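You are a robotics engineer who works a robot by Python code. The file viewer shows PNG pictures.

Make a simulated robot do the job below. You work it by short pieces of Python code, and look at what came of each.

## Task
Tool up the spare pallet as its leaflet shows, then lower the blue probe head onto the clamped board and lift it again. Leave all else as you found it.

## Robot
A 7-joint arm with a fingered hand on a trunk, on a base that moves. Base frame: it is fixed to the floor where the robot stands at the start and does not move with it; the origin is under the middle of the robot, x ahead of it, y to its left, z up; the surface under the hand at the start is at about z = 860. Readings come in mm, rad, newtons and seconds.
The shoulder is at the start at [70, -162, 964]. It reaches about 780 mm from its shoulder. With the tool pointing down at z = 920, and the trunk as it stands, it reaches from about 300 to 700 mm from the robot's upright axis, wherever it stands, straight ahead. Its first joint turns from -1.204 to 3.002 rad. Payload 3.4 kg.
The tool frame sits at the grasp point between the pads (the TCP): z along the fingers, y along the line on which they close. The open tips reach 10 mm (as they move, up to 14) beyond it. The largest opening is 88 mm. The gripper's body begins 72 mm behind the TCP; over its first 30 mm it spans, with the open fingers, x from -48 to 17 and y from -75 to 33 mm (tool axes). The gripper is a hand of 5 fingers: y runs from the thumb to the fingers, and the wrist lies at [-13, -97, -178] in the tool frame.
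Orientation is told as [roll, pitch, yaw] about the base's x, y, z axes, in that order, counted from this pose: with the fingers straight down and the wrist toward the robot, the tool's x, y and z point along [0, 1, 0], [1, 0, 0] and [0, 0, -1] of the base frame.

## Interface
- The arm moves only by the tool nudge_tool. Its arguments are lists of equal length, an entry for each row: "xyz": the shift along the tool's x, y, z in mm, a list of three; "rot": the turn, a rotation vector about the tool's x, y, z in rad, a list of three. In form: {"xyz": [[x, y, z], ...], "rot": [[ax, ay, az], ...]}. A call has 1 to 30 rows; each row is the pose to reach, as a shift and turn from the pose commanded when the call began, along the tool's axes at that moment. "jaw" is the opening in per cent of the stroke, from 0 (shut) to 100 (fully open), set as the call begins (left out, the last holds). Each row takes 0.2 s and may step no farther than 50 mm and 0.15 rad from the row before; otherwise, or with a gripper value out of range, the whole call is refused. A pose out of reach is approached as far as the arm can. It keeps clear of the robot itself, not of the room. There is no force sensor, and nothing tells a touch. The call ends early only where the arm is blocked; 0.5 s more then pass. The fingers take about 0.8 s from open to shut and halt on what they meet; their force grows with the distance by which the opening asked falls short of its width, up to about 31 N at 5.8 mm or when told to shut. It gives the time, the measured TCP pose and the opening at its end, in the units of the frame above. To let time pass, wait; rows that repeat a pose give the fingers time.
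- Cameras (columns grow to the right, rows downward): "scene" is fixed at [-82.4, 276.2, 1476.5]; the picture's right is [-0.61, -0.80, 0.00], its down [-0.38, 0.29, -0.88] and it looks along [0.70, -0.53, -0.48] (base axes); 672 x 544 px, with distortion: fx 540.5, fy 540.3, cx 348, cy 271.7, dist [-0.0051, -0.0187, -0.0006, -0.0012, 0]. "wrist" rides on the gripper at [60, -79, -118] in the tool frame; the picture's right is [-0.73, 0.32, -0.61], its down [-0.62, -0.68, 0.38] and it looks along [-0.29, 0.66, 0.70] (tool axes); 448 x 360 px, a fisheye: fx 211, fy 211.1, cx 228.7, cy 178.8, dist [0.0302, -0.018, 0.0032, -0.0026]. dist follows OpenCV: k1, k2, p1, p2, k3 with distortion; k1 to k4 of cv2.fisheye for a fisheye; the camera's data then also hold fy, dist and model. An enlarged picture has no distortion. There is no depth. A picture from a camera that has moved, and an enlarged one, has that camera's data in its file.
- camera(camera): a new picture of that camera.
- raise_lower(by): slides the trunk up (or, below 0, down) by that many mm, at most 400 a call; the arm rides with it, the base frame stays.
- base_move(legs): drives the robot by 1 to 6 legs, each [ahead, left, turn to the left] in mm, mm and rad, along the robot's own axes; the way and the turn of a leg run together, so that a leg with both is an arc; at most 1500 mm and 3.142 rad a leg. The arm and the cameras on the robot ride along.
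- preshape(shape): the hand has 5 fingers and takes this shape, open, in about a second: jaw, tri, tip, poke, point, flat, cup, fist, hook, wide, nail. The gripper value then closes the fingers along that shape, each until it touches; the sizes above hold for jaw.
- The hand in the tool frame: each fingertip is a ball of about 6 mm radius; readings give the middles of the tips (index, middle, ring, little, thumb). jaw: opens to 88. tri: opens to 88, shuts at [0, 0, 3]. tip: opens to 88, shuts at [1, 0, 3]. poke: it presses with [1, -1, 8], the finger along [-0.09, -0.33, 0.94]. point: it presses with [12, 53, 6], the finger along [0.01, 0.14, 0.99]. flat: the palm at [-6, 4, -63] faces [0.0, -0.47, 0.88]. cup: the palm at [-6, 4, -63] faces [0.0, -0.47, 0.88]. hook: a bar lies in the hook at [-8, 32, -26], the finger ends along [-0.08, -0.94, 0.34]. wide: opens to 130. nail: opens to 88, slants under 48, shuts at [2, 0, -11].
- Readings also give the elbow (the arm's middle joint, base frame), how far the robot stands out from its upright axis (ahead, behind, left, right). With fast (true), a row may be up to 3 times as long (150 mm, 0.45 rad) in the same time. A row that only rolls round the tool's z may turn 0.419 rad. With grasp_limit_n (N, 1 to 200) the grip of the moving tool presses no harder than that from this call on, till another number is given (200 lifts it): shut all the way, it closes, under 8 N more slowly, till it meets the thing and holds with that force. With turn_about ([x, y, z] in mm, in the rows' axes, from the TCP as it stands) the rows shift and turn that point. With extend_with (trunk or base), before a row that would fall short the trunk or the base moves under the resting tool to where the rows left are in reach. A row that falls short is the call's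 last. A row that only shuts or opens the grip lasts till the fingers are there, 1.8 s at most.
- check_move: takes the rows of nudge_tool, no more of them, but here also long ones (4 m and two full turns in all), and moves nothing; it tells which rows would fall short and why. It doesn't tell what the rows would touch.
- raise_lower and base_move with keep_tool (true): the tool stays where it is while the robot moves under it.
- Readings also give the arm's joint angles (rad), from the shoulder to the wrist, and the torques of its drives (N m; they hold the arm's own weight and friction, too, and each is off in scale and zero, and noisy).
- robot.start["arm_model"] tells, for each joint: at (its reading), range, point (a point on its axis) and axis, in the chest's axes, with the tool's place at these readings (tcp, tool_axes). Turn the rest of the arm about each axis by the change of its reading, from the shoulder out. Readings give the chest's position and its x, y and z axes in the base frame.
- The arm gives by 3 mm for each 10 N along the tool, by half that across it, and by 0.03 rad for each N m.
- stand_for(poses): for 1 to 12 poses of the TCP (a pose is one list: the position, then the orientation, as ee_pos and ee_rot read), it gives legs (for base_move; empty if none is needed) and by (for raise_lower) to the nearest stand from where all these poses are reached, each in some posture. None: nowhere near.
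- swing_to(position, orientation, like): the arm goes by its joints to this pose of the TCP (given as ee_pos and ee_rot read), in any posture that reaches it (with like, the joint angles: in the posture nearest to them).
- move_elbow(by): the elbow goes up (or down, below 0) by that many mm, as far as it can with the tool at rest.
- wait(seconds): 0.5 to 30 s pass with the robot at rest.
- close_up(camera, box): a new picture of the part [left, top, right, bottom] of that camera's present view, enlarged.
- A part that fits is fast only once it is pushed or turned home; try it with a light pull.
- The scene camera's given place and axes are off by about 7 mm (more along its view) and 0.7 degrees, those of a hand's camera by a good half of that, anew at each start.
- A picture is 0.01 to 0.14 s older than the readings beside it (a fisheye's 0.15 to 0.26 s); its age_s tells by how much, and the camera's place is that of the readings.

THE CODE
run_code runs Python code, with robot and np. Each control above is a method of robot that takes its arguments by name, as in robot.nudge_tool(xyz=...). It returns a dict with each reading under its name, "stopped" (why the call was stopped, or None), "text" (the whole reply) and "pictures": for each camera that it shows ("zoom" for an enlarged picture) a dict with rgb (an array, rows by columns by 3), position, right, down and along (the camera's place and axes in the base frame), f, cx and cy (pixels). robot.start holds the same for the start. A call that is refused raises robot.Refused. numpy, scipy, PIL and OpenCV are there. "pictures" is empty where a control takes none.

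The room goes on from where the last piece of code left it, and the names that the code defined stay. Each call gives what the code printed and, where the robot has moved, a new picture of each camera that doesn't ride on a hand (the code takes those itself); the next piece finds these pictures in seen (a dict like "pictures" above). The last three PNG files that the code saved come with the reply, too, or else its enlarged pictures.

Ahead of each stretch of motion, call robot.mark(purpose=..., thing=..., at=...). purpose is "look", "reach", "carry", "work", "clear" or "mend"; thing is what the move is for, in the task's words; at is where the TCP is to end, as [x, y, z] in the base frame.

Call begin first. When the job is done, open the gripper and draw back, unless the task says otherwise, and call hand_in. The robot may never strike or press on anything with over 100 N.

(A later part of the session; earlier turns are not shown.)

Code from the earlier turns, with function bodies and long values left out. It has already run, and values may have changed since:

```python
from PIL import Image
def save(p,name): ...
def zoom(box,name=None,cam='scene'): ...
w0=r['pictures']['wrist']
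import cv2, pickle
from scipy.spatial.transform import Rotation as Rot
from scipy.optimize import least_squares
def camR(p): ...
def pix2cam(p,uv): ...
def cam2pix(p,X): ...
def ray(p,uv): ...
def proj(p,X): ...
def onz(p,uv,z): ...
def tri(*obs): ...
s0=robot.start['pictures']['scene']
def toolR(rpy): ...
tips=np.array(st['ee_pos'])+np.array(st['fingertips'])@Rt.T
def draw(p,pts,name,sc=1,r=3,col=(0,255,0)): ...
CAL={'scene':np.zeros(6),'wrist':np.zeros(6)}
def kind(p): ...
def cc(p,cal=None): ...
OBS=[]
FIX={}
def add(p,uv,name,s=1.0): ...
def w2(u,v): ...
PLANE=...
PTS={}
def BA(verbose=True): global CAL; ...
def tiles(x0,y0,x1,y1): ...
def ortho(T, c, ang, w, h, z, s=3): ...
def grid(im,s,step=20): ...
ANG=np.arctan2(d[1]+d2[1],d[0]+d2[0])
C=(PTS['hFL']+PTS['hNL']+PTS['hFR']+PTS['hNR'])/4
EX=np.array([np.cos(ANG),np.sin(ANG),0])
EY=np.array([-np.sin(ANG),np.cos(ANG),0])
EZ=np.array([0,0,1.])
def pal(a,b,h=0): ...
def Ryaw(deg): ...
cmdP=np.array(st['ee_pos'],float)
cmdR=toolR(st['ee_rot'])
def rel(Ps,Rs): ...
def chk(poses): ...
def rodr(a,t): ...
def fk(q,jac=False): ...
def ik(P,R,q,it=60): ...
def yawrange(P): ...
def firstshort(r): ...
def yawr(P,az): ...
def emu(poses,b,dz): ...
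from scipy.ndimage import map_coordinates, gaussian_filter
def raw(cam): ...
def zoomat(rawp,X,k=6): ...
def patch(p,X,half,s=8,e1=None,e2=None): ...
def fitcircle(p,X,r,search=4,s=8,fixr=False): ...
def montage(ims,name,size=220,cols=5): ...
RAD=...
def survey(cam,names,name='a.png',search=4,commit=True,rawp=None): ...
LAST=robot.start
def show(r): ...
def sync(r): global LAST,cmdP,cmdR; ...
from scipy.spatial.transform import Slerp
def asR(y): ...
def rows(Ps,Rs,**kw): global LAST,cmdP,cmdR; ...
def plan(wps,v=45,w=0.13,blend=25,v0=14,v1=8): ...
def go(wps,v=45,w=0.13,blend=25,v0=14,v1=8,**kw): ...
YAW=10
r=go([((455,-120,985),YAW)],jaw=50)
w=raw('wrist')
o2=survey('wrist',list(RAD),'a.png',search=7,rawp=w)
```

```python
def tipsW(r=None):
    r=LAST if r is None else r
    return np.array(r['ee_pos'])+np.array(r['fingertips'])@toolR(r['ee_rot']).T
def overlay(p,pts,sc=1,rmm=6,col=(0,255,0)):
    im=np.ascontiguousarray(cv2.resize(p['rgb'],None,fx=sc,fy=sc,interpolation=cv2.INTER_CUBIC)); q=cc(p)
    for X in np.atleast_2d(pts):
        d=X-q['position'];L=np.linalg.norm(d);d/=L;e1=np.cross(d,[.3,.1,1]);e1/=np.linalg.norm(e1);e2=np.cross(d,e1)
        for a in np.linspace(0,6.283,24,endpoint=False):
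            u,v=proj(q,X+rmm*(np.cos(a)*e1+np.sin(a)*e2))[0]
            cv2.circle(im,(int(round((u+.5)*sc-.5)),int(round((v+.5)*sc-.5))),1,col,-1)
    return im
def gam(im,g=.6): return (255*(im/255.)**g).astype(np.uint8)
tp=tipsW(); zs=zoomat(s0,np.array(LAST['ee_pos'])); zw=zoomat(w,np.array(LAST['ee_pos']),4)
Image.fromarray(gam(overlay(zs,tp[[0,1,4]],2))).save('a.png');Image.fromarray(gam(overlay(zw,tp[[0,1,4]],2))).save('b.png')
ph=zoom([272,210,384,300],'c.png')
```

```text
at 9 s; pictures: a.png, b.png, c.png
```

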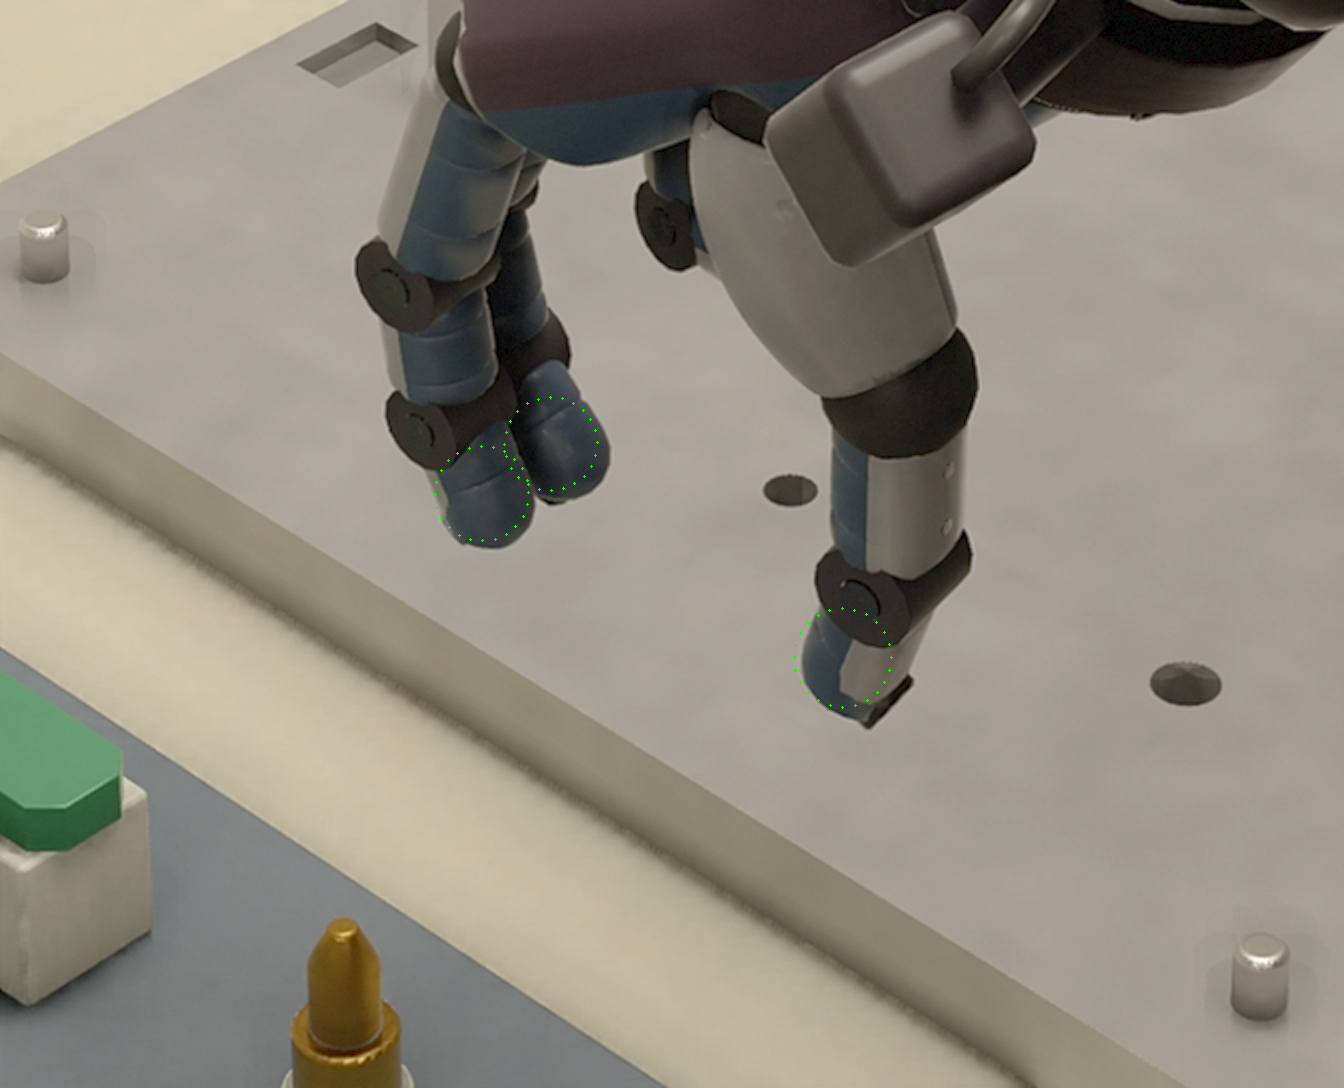

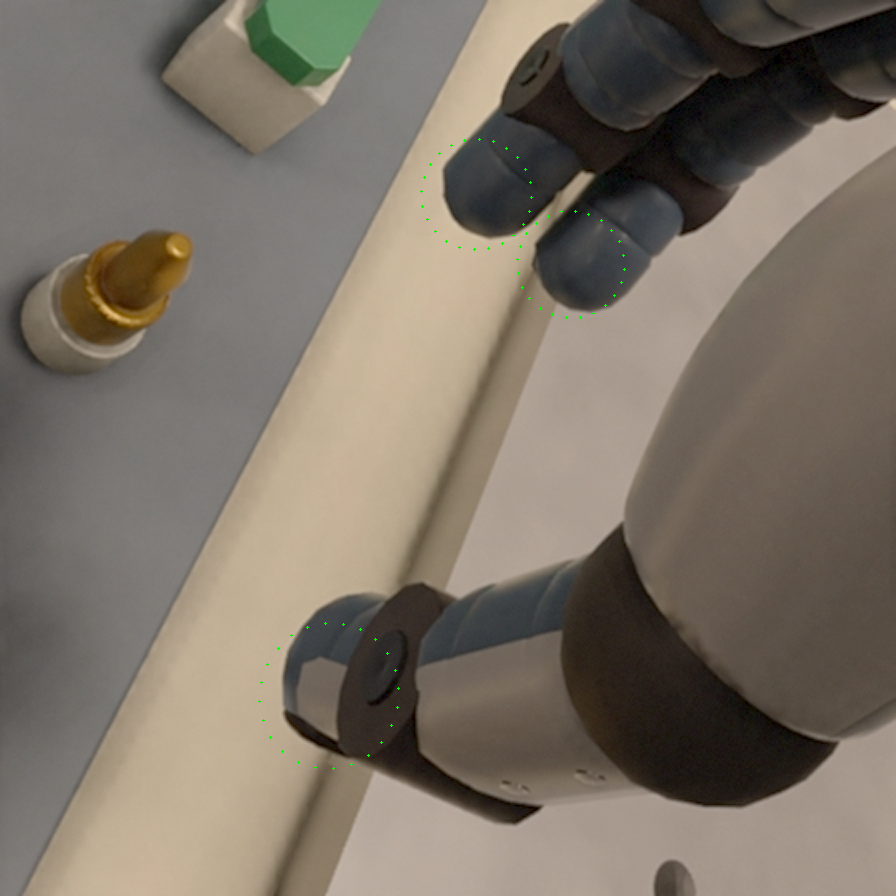

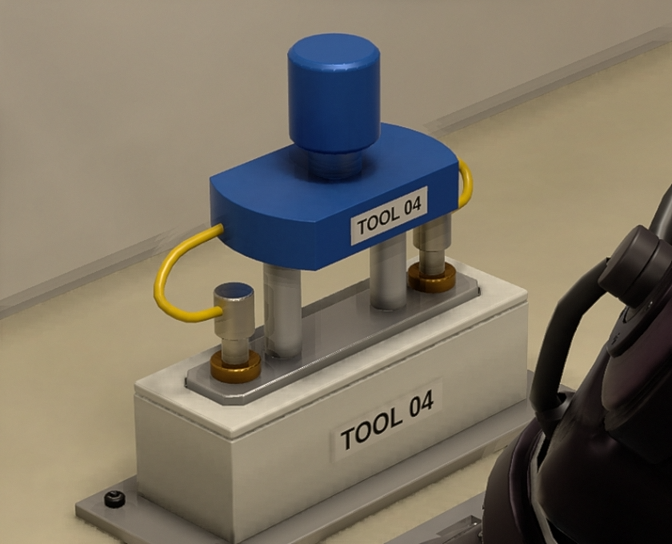

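```python
VIEW={}
def vkey(p): return tuple(np.round(p['position'],1))
def cc(p,cal=None,useview=True):
    k=kind(p); c=CAL[k]; R=camR(p); q=dict(p); P=np.array(p['position'],float)
    if k=='wrist' and useview and vkey(p) in VIEW:
        v=VIEW[vkey(p)]; P=P+v[:3]; R=Rot.from_rotvec(v[3:]).as_matrix()@R
    q['position']=P+R@c[:3]; R2=R@Rot.from_rotvec(c[3:]).as_matrix()
    q['right'],q['down'],q['along']=R2.T; return q
TIPOBS=[]  # wrist-camera sightings of points known in the tool frame
def BA(verbose=True,sv=0.8,sr=0.002):
    global CAL
    names=sorted({o[2] for o in OBS}); idx={n:i for i,n in enumerate(names)}
    views=sorted({vkey(o[0]) for o in OBS if kind(o[0])=='wrist'}); vi={v:i for i,v in enumerate(views)}; nv=len(views)
    X0=[]
    for n in names:
        if n in PTS: X0.append(PTS[n])
        elif n in FIX: X0.append(FIX[n][0])
        else:
            o=[o for o in OBS if o[2]==n][0]; X0.append(onz(cc(o[0]),o[1],870))
    D=np.array([pix2cam(o[0],o[1])[0] for o in OBS]); Rs=np.array([camR(o[0]) for o in OBS]); Ps=np.array([o[0]['position'] for o in OBS],float)
    ks=np.array([kind(o[0])=='wrist' for o in OBS]).astype(int); ii=np.array([idx[o[2]] for o in OBS]); sg=np.array([o[3]/o[0]['f'] for o in OBS])
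    vv=np.array([vi[vkey(o[0])] if kind(o[0])=='wrist' else nv for o in OBS])
    E1=np.cross(D,[0,1,0]);E1/=np.linalg.norm(E1,axis=1,keepdims=True);E2=np.cross(D,E1)
    n0=12+6*nv
    def res(x,raw=False):
        c=x[:12].reshape(2,6); V=np.r_[x[12:n0].reshape(-1,6),np.zeros((1,6))]; X=x[n0:].reshape(-1,3)
        Rc=Rot.from_rotvec(c[:,3:]).as_matrix(); Rv=Rot.from_rotvec(V[:,3:]).as_matrix()
        v=np.einsum('nji,nj->ni',Rv[vv],X[ii]-Ps-V[vv,:3])
        v=np.einsum('nji,nj->ni',Rs,v)-c[ks,:3]; v=np.einsum('nji,nj->ni',Rc[ks],v); L=np.linalg.norm(v,axis=1)
        e=np.c_[(v*E1).sum(1),(v*E2).sum(1)]
        if raw: return e
        r=[(e/(L*sg)[:,None]).ravel(),c[0,:3]/8,c[0,3:]/.015,c[1,:3]/4,c[1,3:]/.008,(V[:nv,:3]/sv).ravel(),(V[:nv,3:]/sr).ravel()]
        for n,(P,s,*vk) in FIX.items():
            if n in idx:
                if vk and vk[0] in vi:
                    j=vi[vk[0]]; P=Rv[j]@(P-np.array(vk[0]))+np.array(vk[0])+V[j,:3]
                r.append((X[idx[n]]-P)/s)
        for g in PLANE:
            z=np.array([X[idx[n],2] for n in g if n in idx])
            if len(z)>1: r.append((z-z.mean())/.05)
        return np.concatenate(r)
    s=least_squares(res,np.r_[CAL['scene'],CAL['wrist'],np.ravel([VIEW.get(v,np.zeros(6)) for v in views]),np.ravel(X0)],loss='soft_l1',f_scale=2,x_scale='jac')
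    CAL={'scene':s.x[:6],'wrist':s.x[6:12]}
    for v in views: VIEW[v]=s.x[12+6*vi[v]:18+6*vi[v]]
    for n in names: PTS[n]=s.x[n0+3*idx[n]:n0+3+3*idx[n]]
    global C,ANG,EX,EY
    d=PTS['hFL']-PTS['hNL']+PTS['hFR']-PTS['hNR'];d2=PTS['hFL']-PTS['hFR']+PTS['hNL']-PTS['hNR']
    ANG=(np.arctan2(d[1],d[0])+np.arctan2(-d2[0],d2[1]))/2; C=(PTS['hFL']+PTS['hNL']+PTS['hFR']+PTS['hNR'])/4
    EX=np.array([np.cos(ANG),np.sin(ANG),0]);EY=np.array([-np.sin(ANG),np.cos(ANG),0])
    if verbose:
        cov=np.linalg.pinv(s.jac.T@s.jac); sd=np.sqrt(np.diag(cov))
        for k in CAL: print(k,CAL[k][:3],np.degrees(CAL[k][3:]))
        print('sd wrist',sd[6:9],np.degrees(sd[9:12]),'C',C,np.degrees(ANG),np.linalg.norm(d)/2,np.linalg.norm(d2)/2)
        for v in views[-12:]: print('view',np.array(v),VIEW[v][:3],VIEW[v][3:]*1000)
        e=res(s.x,True)
        if verbose>1:
            for n in names: print(n,PTS[n],'sd',sd[n0+3*idx[n]:n0+3+3*idx[n]],'res',[round(float(np.linalg.norm(e[j])),1) for j in range(len(OBS)) if OBS[j][2]==n])
for i in (0,1,2,4): FIX[f't0_{i}']=(tips[i],0.4,vkey(w0))
for i,(u,w_) in {0:((488,500),(495,186)),1:((561,451),(589,258)),4:((851,668),(350,665))}.items():
    add(zs,w2(*u),f't1_{i}',2);add(zw,w2(*w_),f't1_{i}',3 if i<4 else 6);FIX[f't1_{i}']=(tp[i],0.4,vkey(zw))
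BA(2)
```

```text
scene [ 2.73 -8.02  4.71] [ 0.98 -0.2  -0.75]
wrist [-3.25  4.07 -3.54] [-0.37 -0.13 -0.29]
sd wrist [0.62 0.87 1.6 ] [0.23 0.16 0.21] C [ 588.09 -318.9   877.46] 9.889753709117192 149.83818909987295 176.07003075189488
view [ 365.9  -74.5 1103.4] [ 0.14 -0.39 -0.1 ] [-0.   -0.   -4.01]
view [ 443.6 -103.8 1233.4] [-0.12 -0.63 -0.58] [-1.49  0.16  2.01]
view [ 443.7 -107.  1232.3] [-0.06  1.35  0.65] [ 1.2  -0.03  0.61]
b1 [ 439.16 -105.73  890.22] sd [1.47 1.19 1.89] res [0.0, 0.2]
b2 [429.35 -46.85 890.22] sd [1.51 1.21 1.89] res [0.0, 0.3]
bdL [ 588.2  -553.56  895.98] sd [2.62 2.89 1.81] res [0.0, 0.0, 0.1]
bdR [ 654.44 -732.54  895.98] sd [3.56 4.   1.82] res [0.0]
c1 [577.9  -82.09 899.86] sd [1.52 1.03 1.66] res [0.0, 0.1, 0.1, 0.0]
c2 [567.65 -22.97 899.87] sd [1.58 1.08 1.66] res [0.0, 0.1, 0.1, 0.1]
c3 [557.54  36.2  899.87] sd [1.69 1.23 1.66] res [0.0, 0.1, 0.1, 0.1]
c4 [547.29  95.42 899.87] sd [1.85 1.44 1.66] res [0.0, 0.1, 0.2, 0.1]
hFL [ 646.91 -219.22  877.46] sd [1.87 1.41 1.79] res [0.0, 0.0, 0.1]
hFR [ 676.83 -392.61  877.46] sd [2.36 2.18 1.79] res [0.0]
hNL [ 499.28 -245.07  877.46] sd [1.43 1.26 1.79] res [0.1, 0.1, 0.1, 0.2]
hNR [ 529.32 -418.68  877.46] sd [1.99 2.06 1.79] res [0.0, 0.0, 0.1, 0.1]
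m1 [ 417.45 -143.28  867.98] sd [1.48 1.26 2.03] res [0.0, 0.1]
m2 [ 486.1  -541.61  867.98] sd [2.61 2.95 2.03] res [0.0, 0.2]
m3 [ 776.75 -490.07  867.98] sd [3.52 3.24 2.03] res [0.0]
pL [ 572.21 -226.21  877.46] sd [1.58 1.26 1.79] res [0.0, 0.1, 0.1]
pR [ 638.55 -405.45  877.46] sd [2.24 2.15 1.79] res [0.0, 0.1, 0.1, 0.1]
pegF [ 689.64 -163.23  888.22] sd [2.38 1.58 1.99] res [0.2, 0.3]
pegN [ 438.62 -207.05  888.22] sd [1.49 1.4  1.99] res [0.2, 0.5]
t0_0 [ 570.89 -158.37 1112.73] sd [0.68 0.78 0.72] res [0.3, 0.1]
t0_1 [ 572.96 -173.14 1112.13] sd [0.69 0.78 0.72] res [1.0, 1.4]
t0_2 [ 572.43 -186.88 1114.25] sd [0.69 0.79 0.73] res [1.3, 0.4]
t0_4 [ 471.65 -164.32 1114.22] sd [0.68 0.76 0.69] res [0.7, 3.2]
t1_0 [ 479.95 -107.84  982.64] sd [0.72 0.72 0.77] res [0.4, 0.6]
t1_1 [ 484.02 -121.79  982.01] sd [0.71 0.72 0.76] res [0.3, 0.8]
t1_4 [ 425.99 -124.61  982.25] sd [0.73 0.73 0.78] res [0.2, 0.7]
tag [ 486.14 -468.84  877.46] sd [2.14 2.3  1.79] res [0.0, 0.1, 0.1, 0.0]
at 9 s; pictures: none, as the robot has not moved
```

```python
def facing(p,X,half,s=10,up=EZ):
    q=cc(p); d=np.array(X)-q['position'];d/=np.linalg.norm(d); e1=np.cross(d,up);e1/=np.linalg.norm(e1);e2=np.cross(d,e1)
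    im,n=patch(p,X,half,s,e1,e2)
    def to(P):
        P=np.atleast_2d(P);v=P-q['position'];t=((np.array(X)-q['position'])@d)/(v@d);Q=q['position']+v*t[:,None]-X
        return np.c_[Q@e1,Q@e2]*s+n
    def back(uv): return np.array(X)+((uv[0]-n)*e1+(uv[1]-n)*e2)/s
    return np.ascontiguousarray(im),to,back
def circ(P,r,n=EZ,k=36):
    n=np.array(n,float);e1=np.cross(n,[1,0.1,0]);e1/=np.linalg.norm(e1);e2=np.cross(n,e1);a=np.linspace(0,2*np.pi,k,endpoint=False)[:,None]
    return np.array(P)+r*(np.cos(a)*e1+np.sin(a)*e2)
def dots(im,uv,col=(0,255,0)):
    for u,v in uv:
        if abs(u)<1e4 and abs(v)<1e4: cv2.circle(im,(int(round(u)),int(round(v))),1,col,-1)
def look(rps,X,half=22,marks=(),name='a.png',g=.55,s=None,up=EZ):
    ims=[]; s=s or 260/half
    for rp in rps:
        k=6
        if kind(rp)=='wrist': k=min(6,448/(211*2.3*half/np.linalg.norm(X-rp['position'])))
        else: k=min(6,544/(540*2.1*half/np.linalg.norm(X-rp['position'])))
        p=zoomat(rp,X,k); im,to,back=facing(p,X,half,s,up); im=gam(im,g)
        for j,m in enumerate(marks): dots(im,to(m),[(0,255,0),(255,0,255),(0,255,255),(255,128,0)][j%4])
        ims.append(im)
    out=np.hstack(ims)
    if name: Image.fromarray(out).save(name)
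    return out
ZM=PTS['m1'][2]
b=PTS['b1']; pn=b+60*EX
look([s0,w],b-10*EZ,22,[circ(b,9),circ(b-12*EZ,9),circ([b[0],b[1],ZM],9.5)],'a.png')
pn[2]=ZM
look([s0,w],pn+20*EZ,28,[circ(pn,8.5),circ(pn+10*EZ,8.5),circ(pn+22*EZ,7),circ(pn+42*EZ,2)],'b.png');
```

```text
at 9 s; pictures: a.png, b.png
```

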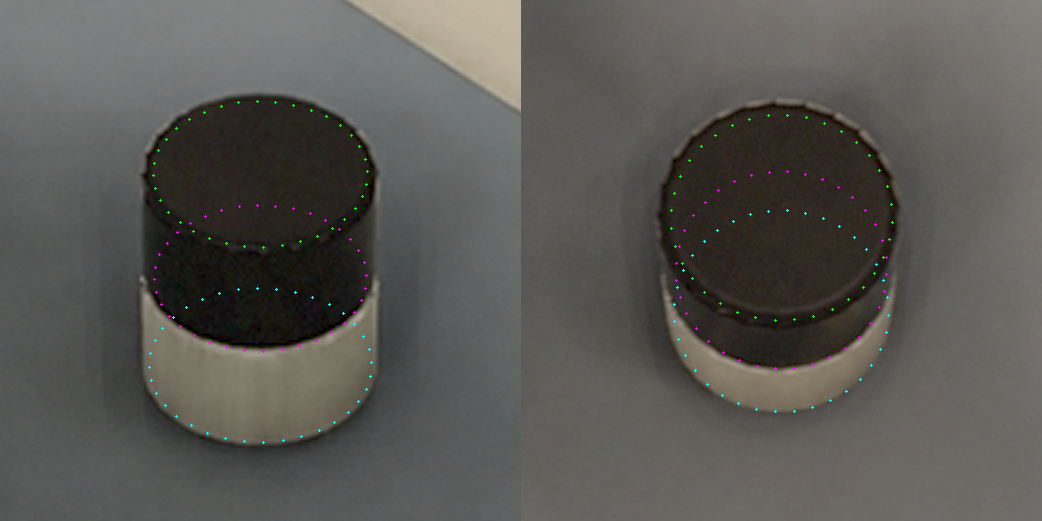

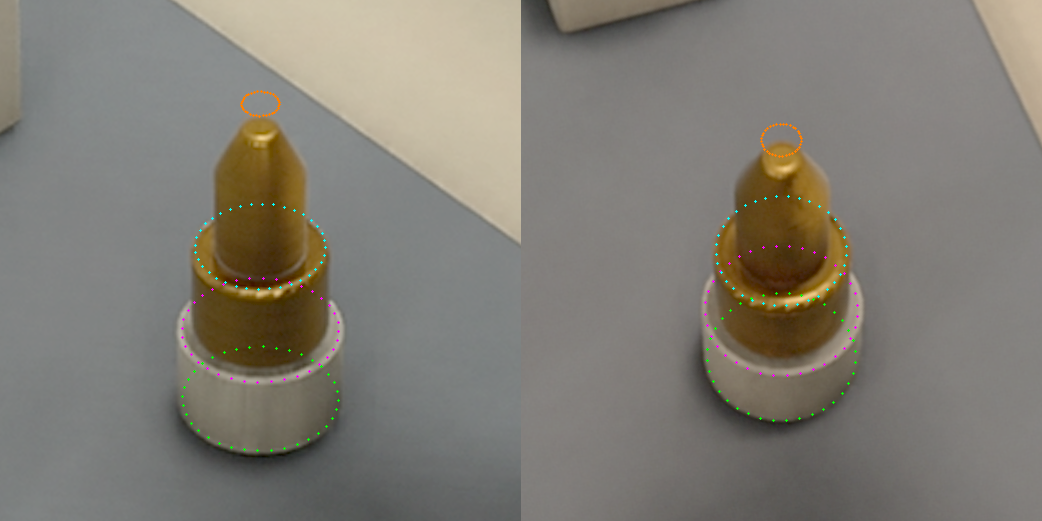

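```python
b=PTS['b1']
robot.mark(purpose='reach',thing='first black rest button',at=[b[0],b[1],b[2]-1.5])
r=go([(b+35*EZ,YAW),(b-1.5*EZ,YAW)],jaw=42)
w=raw('wrist'); o2=survey('wrist',list(RAD),'c.png',search=5,rawp=w)
for n in o2: print(n,o2[n]-PTS[n])
tp=tipsW(); print(r['fingertips'])
zs=zoomat(s0,np.array(LAST['ee_pos'])); zw=zoomat(w,np.array(LAST['ee_pos']),4)
Image.fromarray(gam(overlay(zs,tp[[0,1,4]],2))).save('a.png');Image.fromarray(gam(overlay(zw,tp[[0,1,4]],2))).save('b.png')
```

```text
t 11.3 pos [439.4, -105.0, 890.2] rot [0.003, -0.001, 0.173] w 36.3 stopped None
hNL [2.08 0.54 0.  ]
c1 [2.5  1.41 0.  ]
c2 [2.5 1.7 0. ]
c3 [2.49 1.99 0.  ]
c4 [2.55 2.12 0.  ]
[[7.1, 23.1, 2.8], [-6.9, 23.5, 2.6], [-20.9, -5.2, -45.5], [-31.0, -7.7, -52.0], [-0.1, -25.0, 2.5]]
at 11 s; pictures: scene, c.png, a.png, b.png
```

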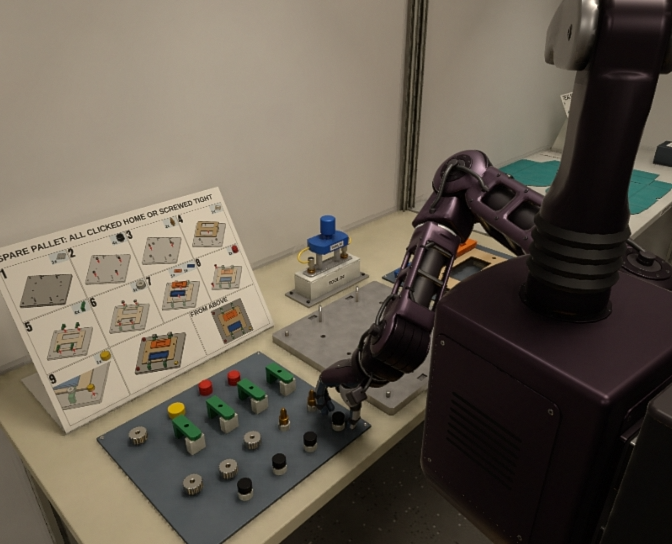

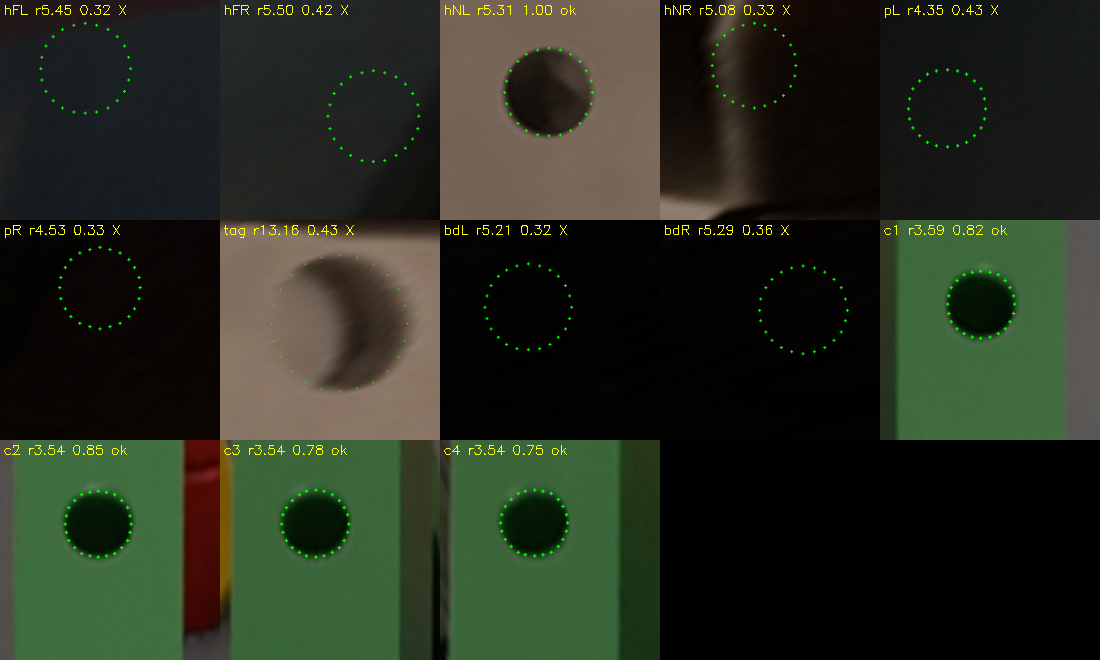

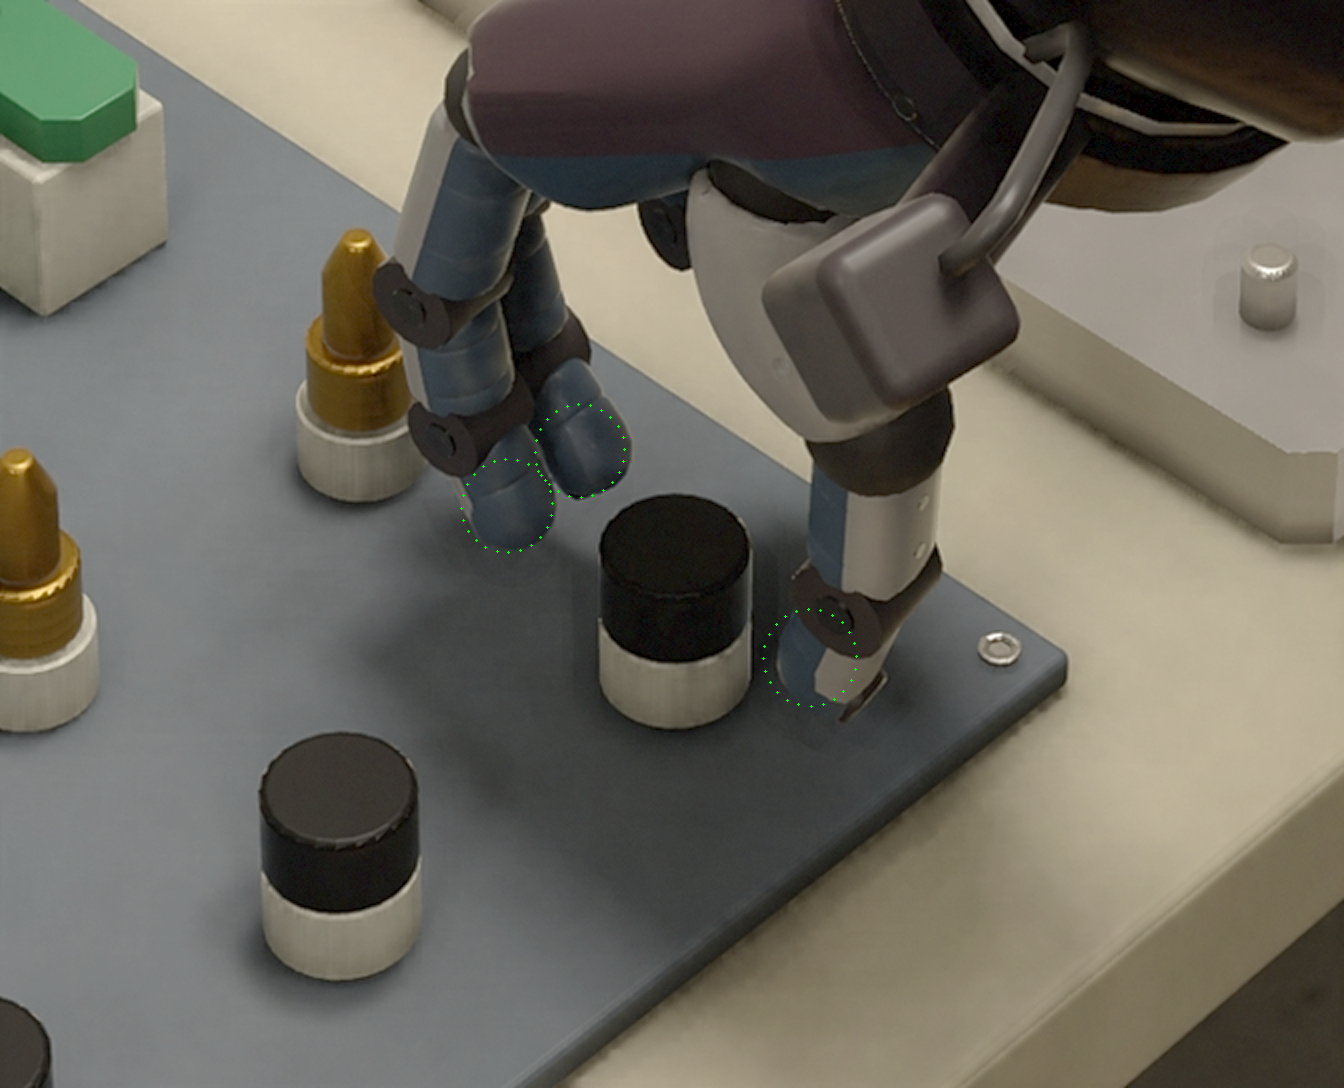

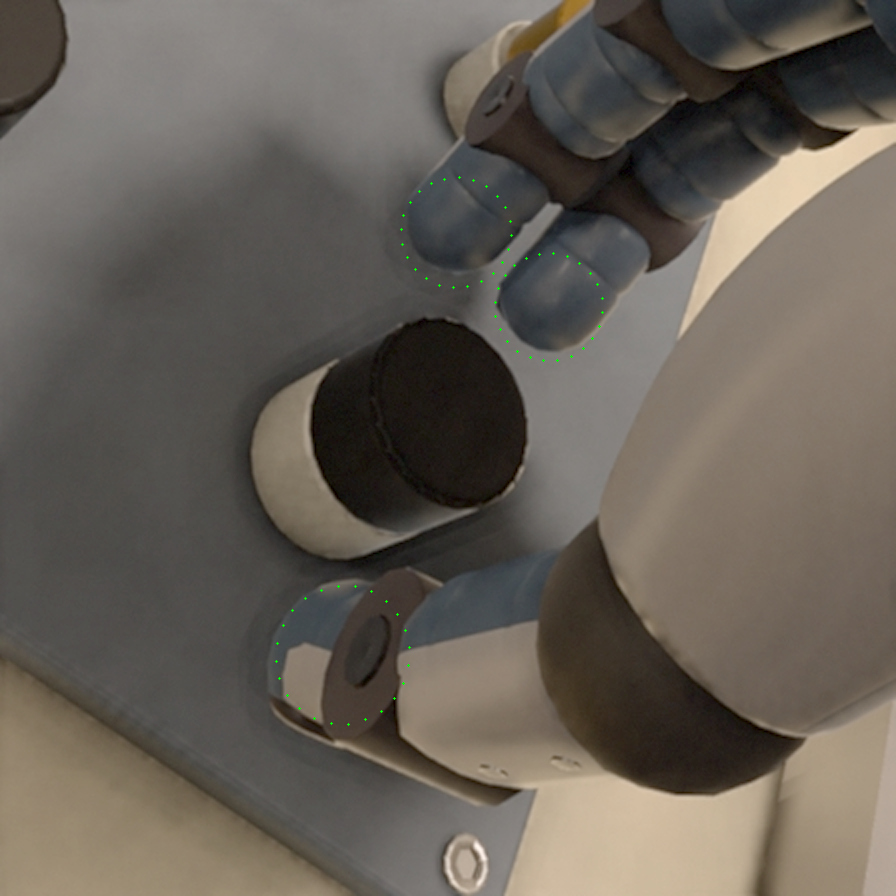

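```python
def shape_pts(shape,P,n,cam):
    # returns 3D edge points and 3D tangents
    n=np.array(n,float)/np.linalg.norm(n); d=P-cam; f=-(d-(d@n)*n); f/=np.linalg.norm(f); e=np.cross(n,f); Q=[];T=[]
    for it in shape:
        if it[0] in('full','front','back'):
            _,r,h=it[:3]; k=max(12,int(r*4)); lim=it[3] if len(it)>3 else 80
            a={'full':np.linspace(0,2*np.pi,2*k,endpoint=False),'front':np.radians(np.linspace(-lim,lim,k)),'back':np.radians(np.linspace(180-lim,180+lim,k))}[it[0]][:,None]
            Q.append(P+h*n+r*(np.cos(a)*f+np.sin(a)*e));T.append(-np.sin(a)*f+np.cos(a)*e)
        else:
            _,r,h0,h1=it; hh=np.linspace(h0,h1,max(3,int(abs(h1-h0)*1.5)))[:,None]
            D=np.linalg.norm(d-(d@n)*n); al=np.arccos(min(r/D,1))
            for sg in(-1,1): Q.append(P+hh*n+r*(np.cos(al)*f+sg*np.sin(al)*e));T.append(np.tile(n,(len(hh),1)))
    return np.vstack(Q),np.vstack(T)
def fitshape(rps,shape,P,n=EZ,free='xy',half=None,search=3,name='a.png',zs=None,mask=None,hc=0,verbose=True,tiltsd=0.05,pics=None,zsd=1e3,g=.55):
    P=np.array(P,float);n=np.array(n,float);P0=P.copy();n0=n.copy()
    half=half or max(max(it[1] for it in shape),max(abs(h-hc) for it in shape for h in it[2:(4 if it[0]=='side' else 3)]))+10; s=10 if half<30 else 300/half
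    V=[];Xc=P+hc*n
    for j,rp in enumerate(rps):
        L=np.linalg.norm(Xc-rp['position']); k=min(6,448/(211*2.3*half/L)) if kind(rp)=='wrist' else min(6,544/(540*2.1*half/L))
        p=zoomat(rp,Xc,k) if pics is None else pics[j]
        im,to,back=facing(p,Xc,half,s); im=gam(im,g); f=gaussian_filter(im.astype(float),(1.3,1.3,0)); gy,gx=np.gradient(f,axis=(0,1))
        V.append((p,im,to,gx,gy,cc(p)['position'],None if mask is None else mask(p,im,to)))
    def G(v,uv,nr):
        gg=np.sqrt(sum((map_coordinates(v[3][...,k],[uv[...,1],uv[...,0]],order=1)*nr[...,0]+map_coordinates(v[4][...,k],[uv[...,1],uv[...,0]],order=1)*nr[...,1])**2 for k in range(3)))
        if v[6] is not None: gg=gg*map_coordinates(v[6].astype(float),[uv[...,1],uv[...,0]],order=0)
        return gg
    def geo(v,P,n):
        Q,T=shape_pts(shape,P,n,v[5]);uv=v[2](Q);t=v[2](Q+.1*T)-uv;t/=np.linalg.norm(t,axis=1,keepdims=True)+1e-9;return uv,np.c_[-t[:,1],t[:,0]]
    e1=np.cross(n0,[0,1,0]);e1/=np.linalg.norm(e1);e2=np.cross(n0,e1)
    def par(x):
        nn=n0+x[3]*e1+x[4]*e2; return P0+x[:3],nn/np.linalg.norm(nn)
    # coarse: image shift per view
    sh=[]
    for v in V:
        uv,nr=geo(v,P,n); gr=np.arange(-search*s,search*s+1,2.);DU,DV=np.meshgrid(gr,gr)
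        sc=np.sqrt(G(v,uv+np.stack([DU,DV],-1)[:,:,None,:],nr)).mean(-1);k=np.unravel_index(sc.argmax(),sc.shape);sh.append(np.array([DU[k],DV[k]]))
    x=np.zeros(5); pri=np.array([1e-3,1e-3,(1/zsd if 'z' in free else 1e3),*([1/tiltsd if 't' in free else 1e5]*2)])
    for it,W in enumerate((7,5,4)):
        E=[]
        for v,h in zip(V,sh):
            uv,nr=geo(v,*par(x)); uv=uv+(h if it==0 else 0); t=np.arange(-W,W+.01,.25)
            gg=G(v,uv[None]+t[:,None,None]*nr[None],nr[None]);j=gg.argmax(0);m=gg.max(0)
            wt=np.sqrt(np.minimum(m/(np.percentile(m,60)+1e-6),1))*((j>0)&(j<len(t)-1))*(m>.6)
            E.append((uv+t[j][:,None]*nr,nr,wt))
        def res(x): return np.concatenate([((geo(v,*par(x))[0]-e[0])*e[1]).sum(1)*e[2] for v,e in zip(V,E)]+[x*pri*3])
        x=least_squares(res,x,loss='cauchy',f_scale=1.2,x_scale=[1,1,1,.05,.05]).x
    P,n=par(x);ims=[];q=[]
    for v,e in zip(V,E):
        uv,_=geo(v,P,n);rr=np.abs(((uv-e[0])*e[1]).sum(1));ok=(rr<2)&(e[2]>.3);im=v[1].copy();dots(im,uv[ok]);dots(im,uv[~ok],(255,0,0));ims.append(im);q.append(round(float(ok.mean()),2))
    fitshape.ims=ims;fitshape.q=q;fitshape.pics=[v[0] for v in V]
    if name: Image.fromarray(np.hstack(ims)).save(name)
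    return P,n
BTN_COL=[('back',9.7,-.2),('side',10,-1.5,-21),('front',10,-12),('front',10,-22)]
ims=[]
for i in (2,3): PTS[f'b{i+1}']=PTS['b1']+i*(PTS['b2']-PTS['b1'])
OBS[:]=[o for o in OBS if o[2] not in('b1','b2')]
for rp in (s0,w):
    for nme in ('b1','b2','b3','b4'):
        if zoomat(rp,PTS[nme]) is None: continue
        P,_=fitshape([rp],BTN_COL,PTS[nme],hc=-11,name=None,search=4); p=fitshape.pics[0]
        print(kind(rp),nme,P-PTS[nme],fitshape.q); ims.append((fitshape.ims[0],nme))
        if fitshape.q[0]>.6: add(p,proj(cc(p),P)[0],nme,.6 if rp is s0 else .3/np.linalg.norm(P-p['position'])*p['f'])
montage(ims,'a.png',330,4)
for i,(u,w_) in {0:((511,504),(460,218)),1:((586,451),(552,297)),4:((824,660),(338,648))}.items():
    add(zs,w2(*u),f't2_{i}',2 if i<4 else 4);add(zw,w2(*w_),f't2_{i}',3 if i<4 else 6);FIX[f't2_{i}']=(tp[i],0.4,vkey(zw))
add(zs,w2(998,648),'m1',.7);add(zw,w2(466,863),'m1',1)
BA(1,sv=1.5,sr=.003)
print(PTS['b1'],PTS['m1'])
```

```text
scene b1 [ 0.09 -0.06  0.  ] [0.65]
scene b2 [-0.15  0.18  0.  ] [0.68]
scene b3 [-0.56  0.47  0.  ] [0.62]
scene b4 [-0.97  0.69  0.  ] [0.68]
wrist b1 [2.14 1.49 0.  ] [0.65]
wrist b2 [ 2.2   2.03 -0.  ] [0.62]
wrist b3 [1.71 2.55 0.  ] [0.57]
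wrist b4 [1.21 2.94 0.  ] [0.68]
scene [ 2.04 -6.7   7.68] [ 1.05 -0.17 -0.74]
wrist [-3.65  5.01 -4.17] [-0.24 -0.06 -0.29]
sd wrist [0.54 0.79 1.41] [0.23 0.16 0.22] C [ 587.24 -317.57  878.92] 9.863635636515948 149.27147593705013 175.41678580218604
view [ 350.9  -60.4 1008.6] [-0.51 -1.31  0.09] [-0.01  0.15  0.79]
view [ 365.9  -74.5 1103.4] [ 0.62 -0.02  0.12] [-0.09 -0.24 -4.24]
view [ 443.6 -103.8 1233.4] [-0.24 -0.17 -0.79] [-1.46 -0.14  1.63]
view [ 443.7 -107.  1232.3] [-0.07  1.95  0.49] [ 1.04 -0.03  0.09]
[ 439.14 -105.34  891.36] [ 417.45 -142.45  869.43]
at 11 s; pictures: a.png
```

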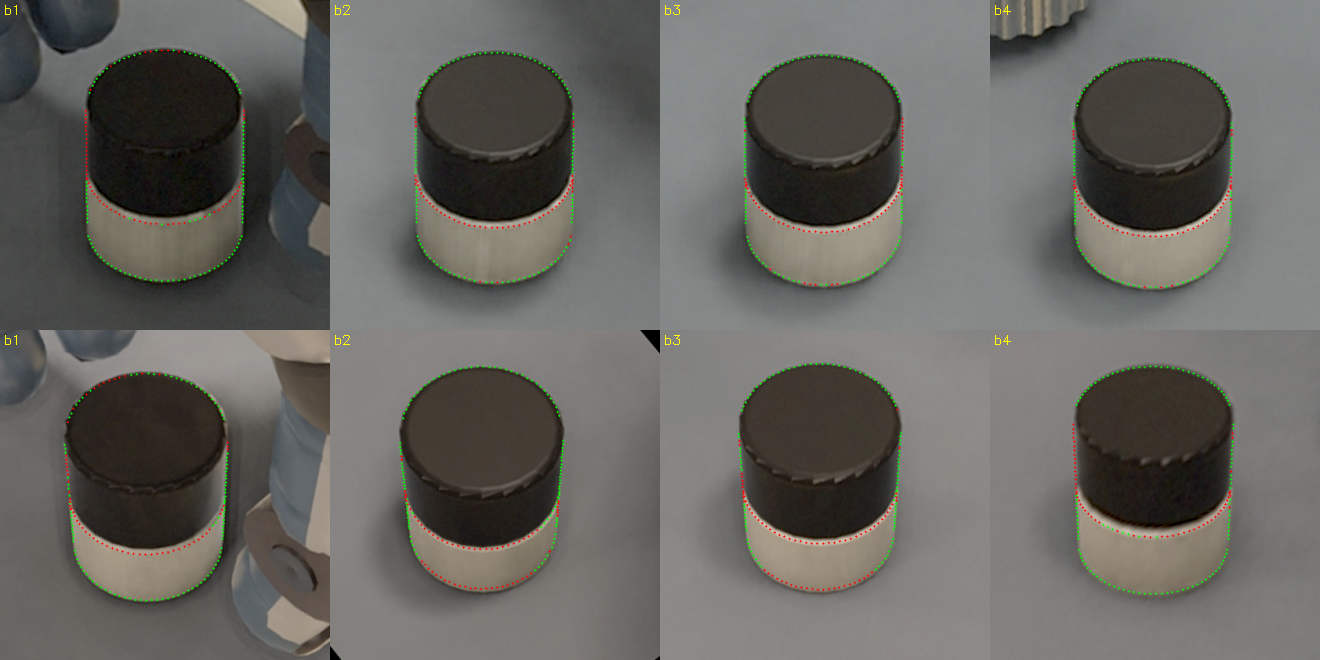

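```python
r=rows([cmdP+[0.8,0.9,-0.7]]*1,[cmdR],jaw=0,grasp_limit_n=22); show(r); print(r['fingertips'])
r=robot.wait(seconds=0.5) if r['width']>24 else r; LAST=r; show(r); print(r['fingertips'])
w=raw('wrist')
look([s0,w],PTS['b1']-8*EZ,35,[],'a.png');
```

```text
t 12.0 pos [440.8, -105.4, 888.2] rot [0.003, -0.003, 0.173] w 23.7 stopped None
[[6.7, 18.4, 2.9], [-6.9, 16.5, 2.0], [-20.9, -5.2, -45.5], [-31.0, -7.7, -52.0], [-0.5, -17.6, 3.2]]
t 12.0 pos [440.8, -105.4, 888.2] rot [0.003, -0.003, 0.173] w 23.7 stopped None
[[6.7, 18.4, 2.9], [-6.9, 16.5, 2.0], [-20.9, -5.2, -45.5], [-31.0, -7.7, -52.0], [-0.5, -17.6, 3.2]]
at 12 s; pictures: scene, a.png
```

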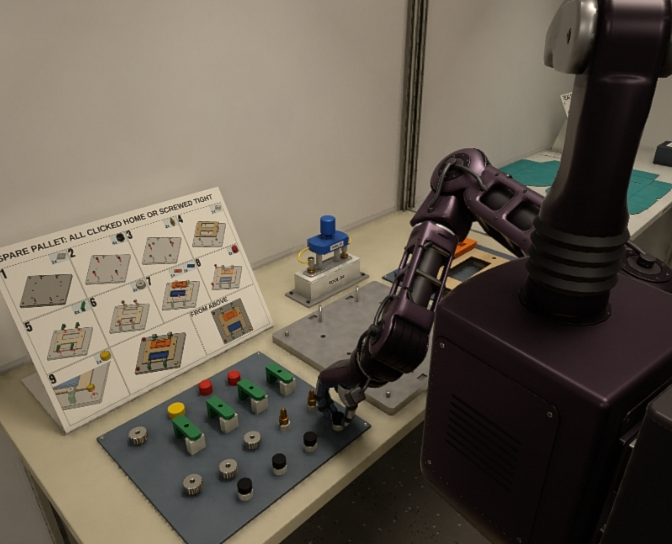

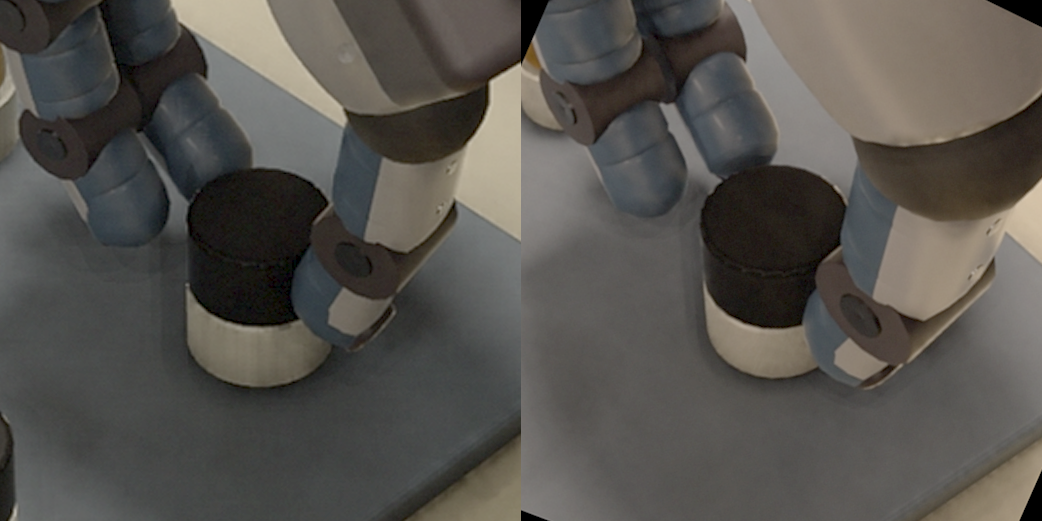

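```python
r=robot.wait(seconds=0.5); LAST=r; show(r); print(r['fingertips'],r['joint torques'])
w=raw('wrist')
look([s0,w],PTS['b1']-8*EZ,35,[],'a.png');
```

```text
t 12.7 pos [440.8, -105.6, 888.3] rot [0.003, -0.001, 0.173] w 14.9 stopped None
[[8.1, 11.7, 3.7], [-6.8, 14.5, 3.1], [-20.9, -5.2, -45.5], [-31.0, -7.7, -52.0], [-0.3, -16.0, 2.7]] [9.63, 0.15, 3.63, -0.43, -0.27, -0.15, 0.0]
at 13 s; pictures: scene, a.png
```

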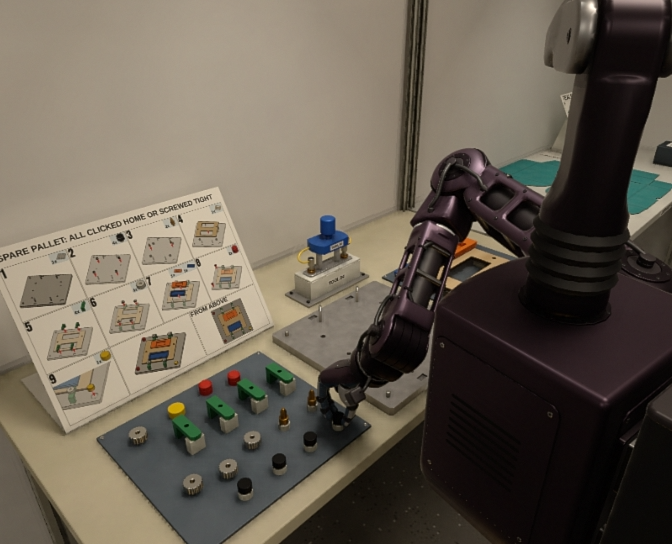

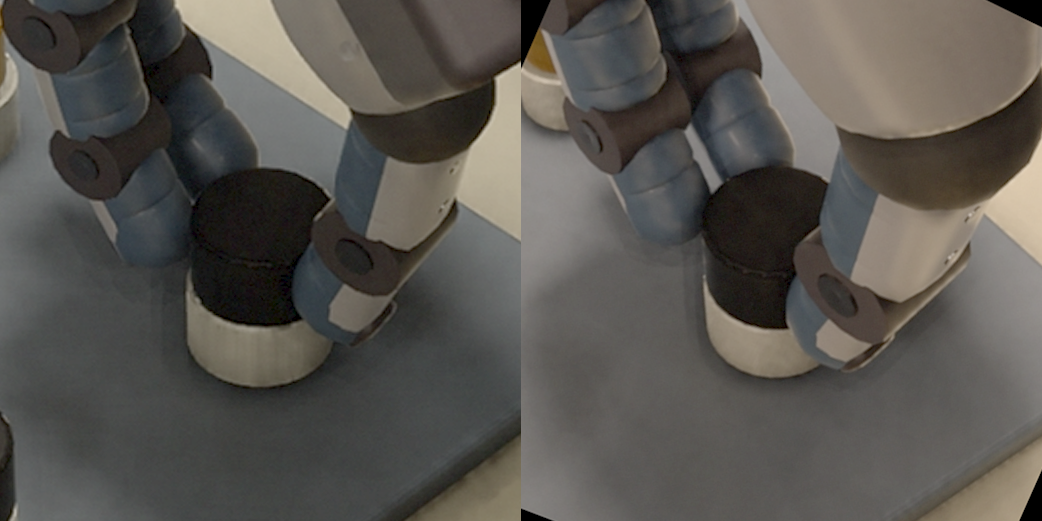

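```python
h=PTS['hFL']; robot.mark(purpose='carry',thing='first black rest button',at=(h+9*EZ).tolist())
P0=cmdP.copy(); tgt=h+27*EZ+cmdR@[1.8,0.5,0]
r=go([(P0+55*EZ,YAW),([tgt[0],tgt[1],P0[2]+55],YAW),(tgt,YAW)],v0=6,blend=28); print(r['fingertips'])
w=raw('wrist'); o2=survey('wrist',list(RAD),'c.png',search=5,rawp=w)
for n in o2: print(n,o2[n]-PTS[n])
look([s0,w],h+12*EZ,35,[circ(h,5.3)],'a.png');
Image.fromarray(w['rgb']).resize((1120,900),Image.LANCZOS).save('b.png')
```

```text
t 15.2 pos [645.7, -217.0, 906.9] rot [0.001, -0.001, 0.173] w 12.9 stopped None
[[7.8, 7.6, 2.5], [-7.7, 14.3, 2.8], [-20.7, -4.5, -54.9], [-30.7, -4.2, -60.5], [-0.8, -11.7, 2.6]]
hFR [-0.62 -0.35  0.  ]
pL [ 0.42 -1.7   0.  ]
pR [-0.46 -0.04  0.  ]
c1 [ 0.35 -4.07  0.  ]
at 15 s; pictures: scene, c.png, a.png, b.png
```

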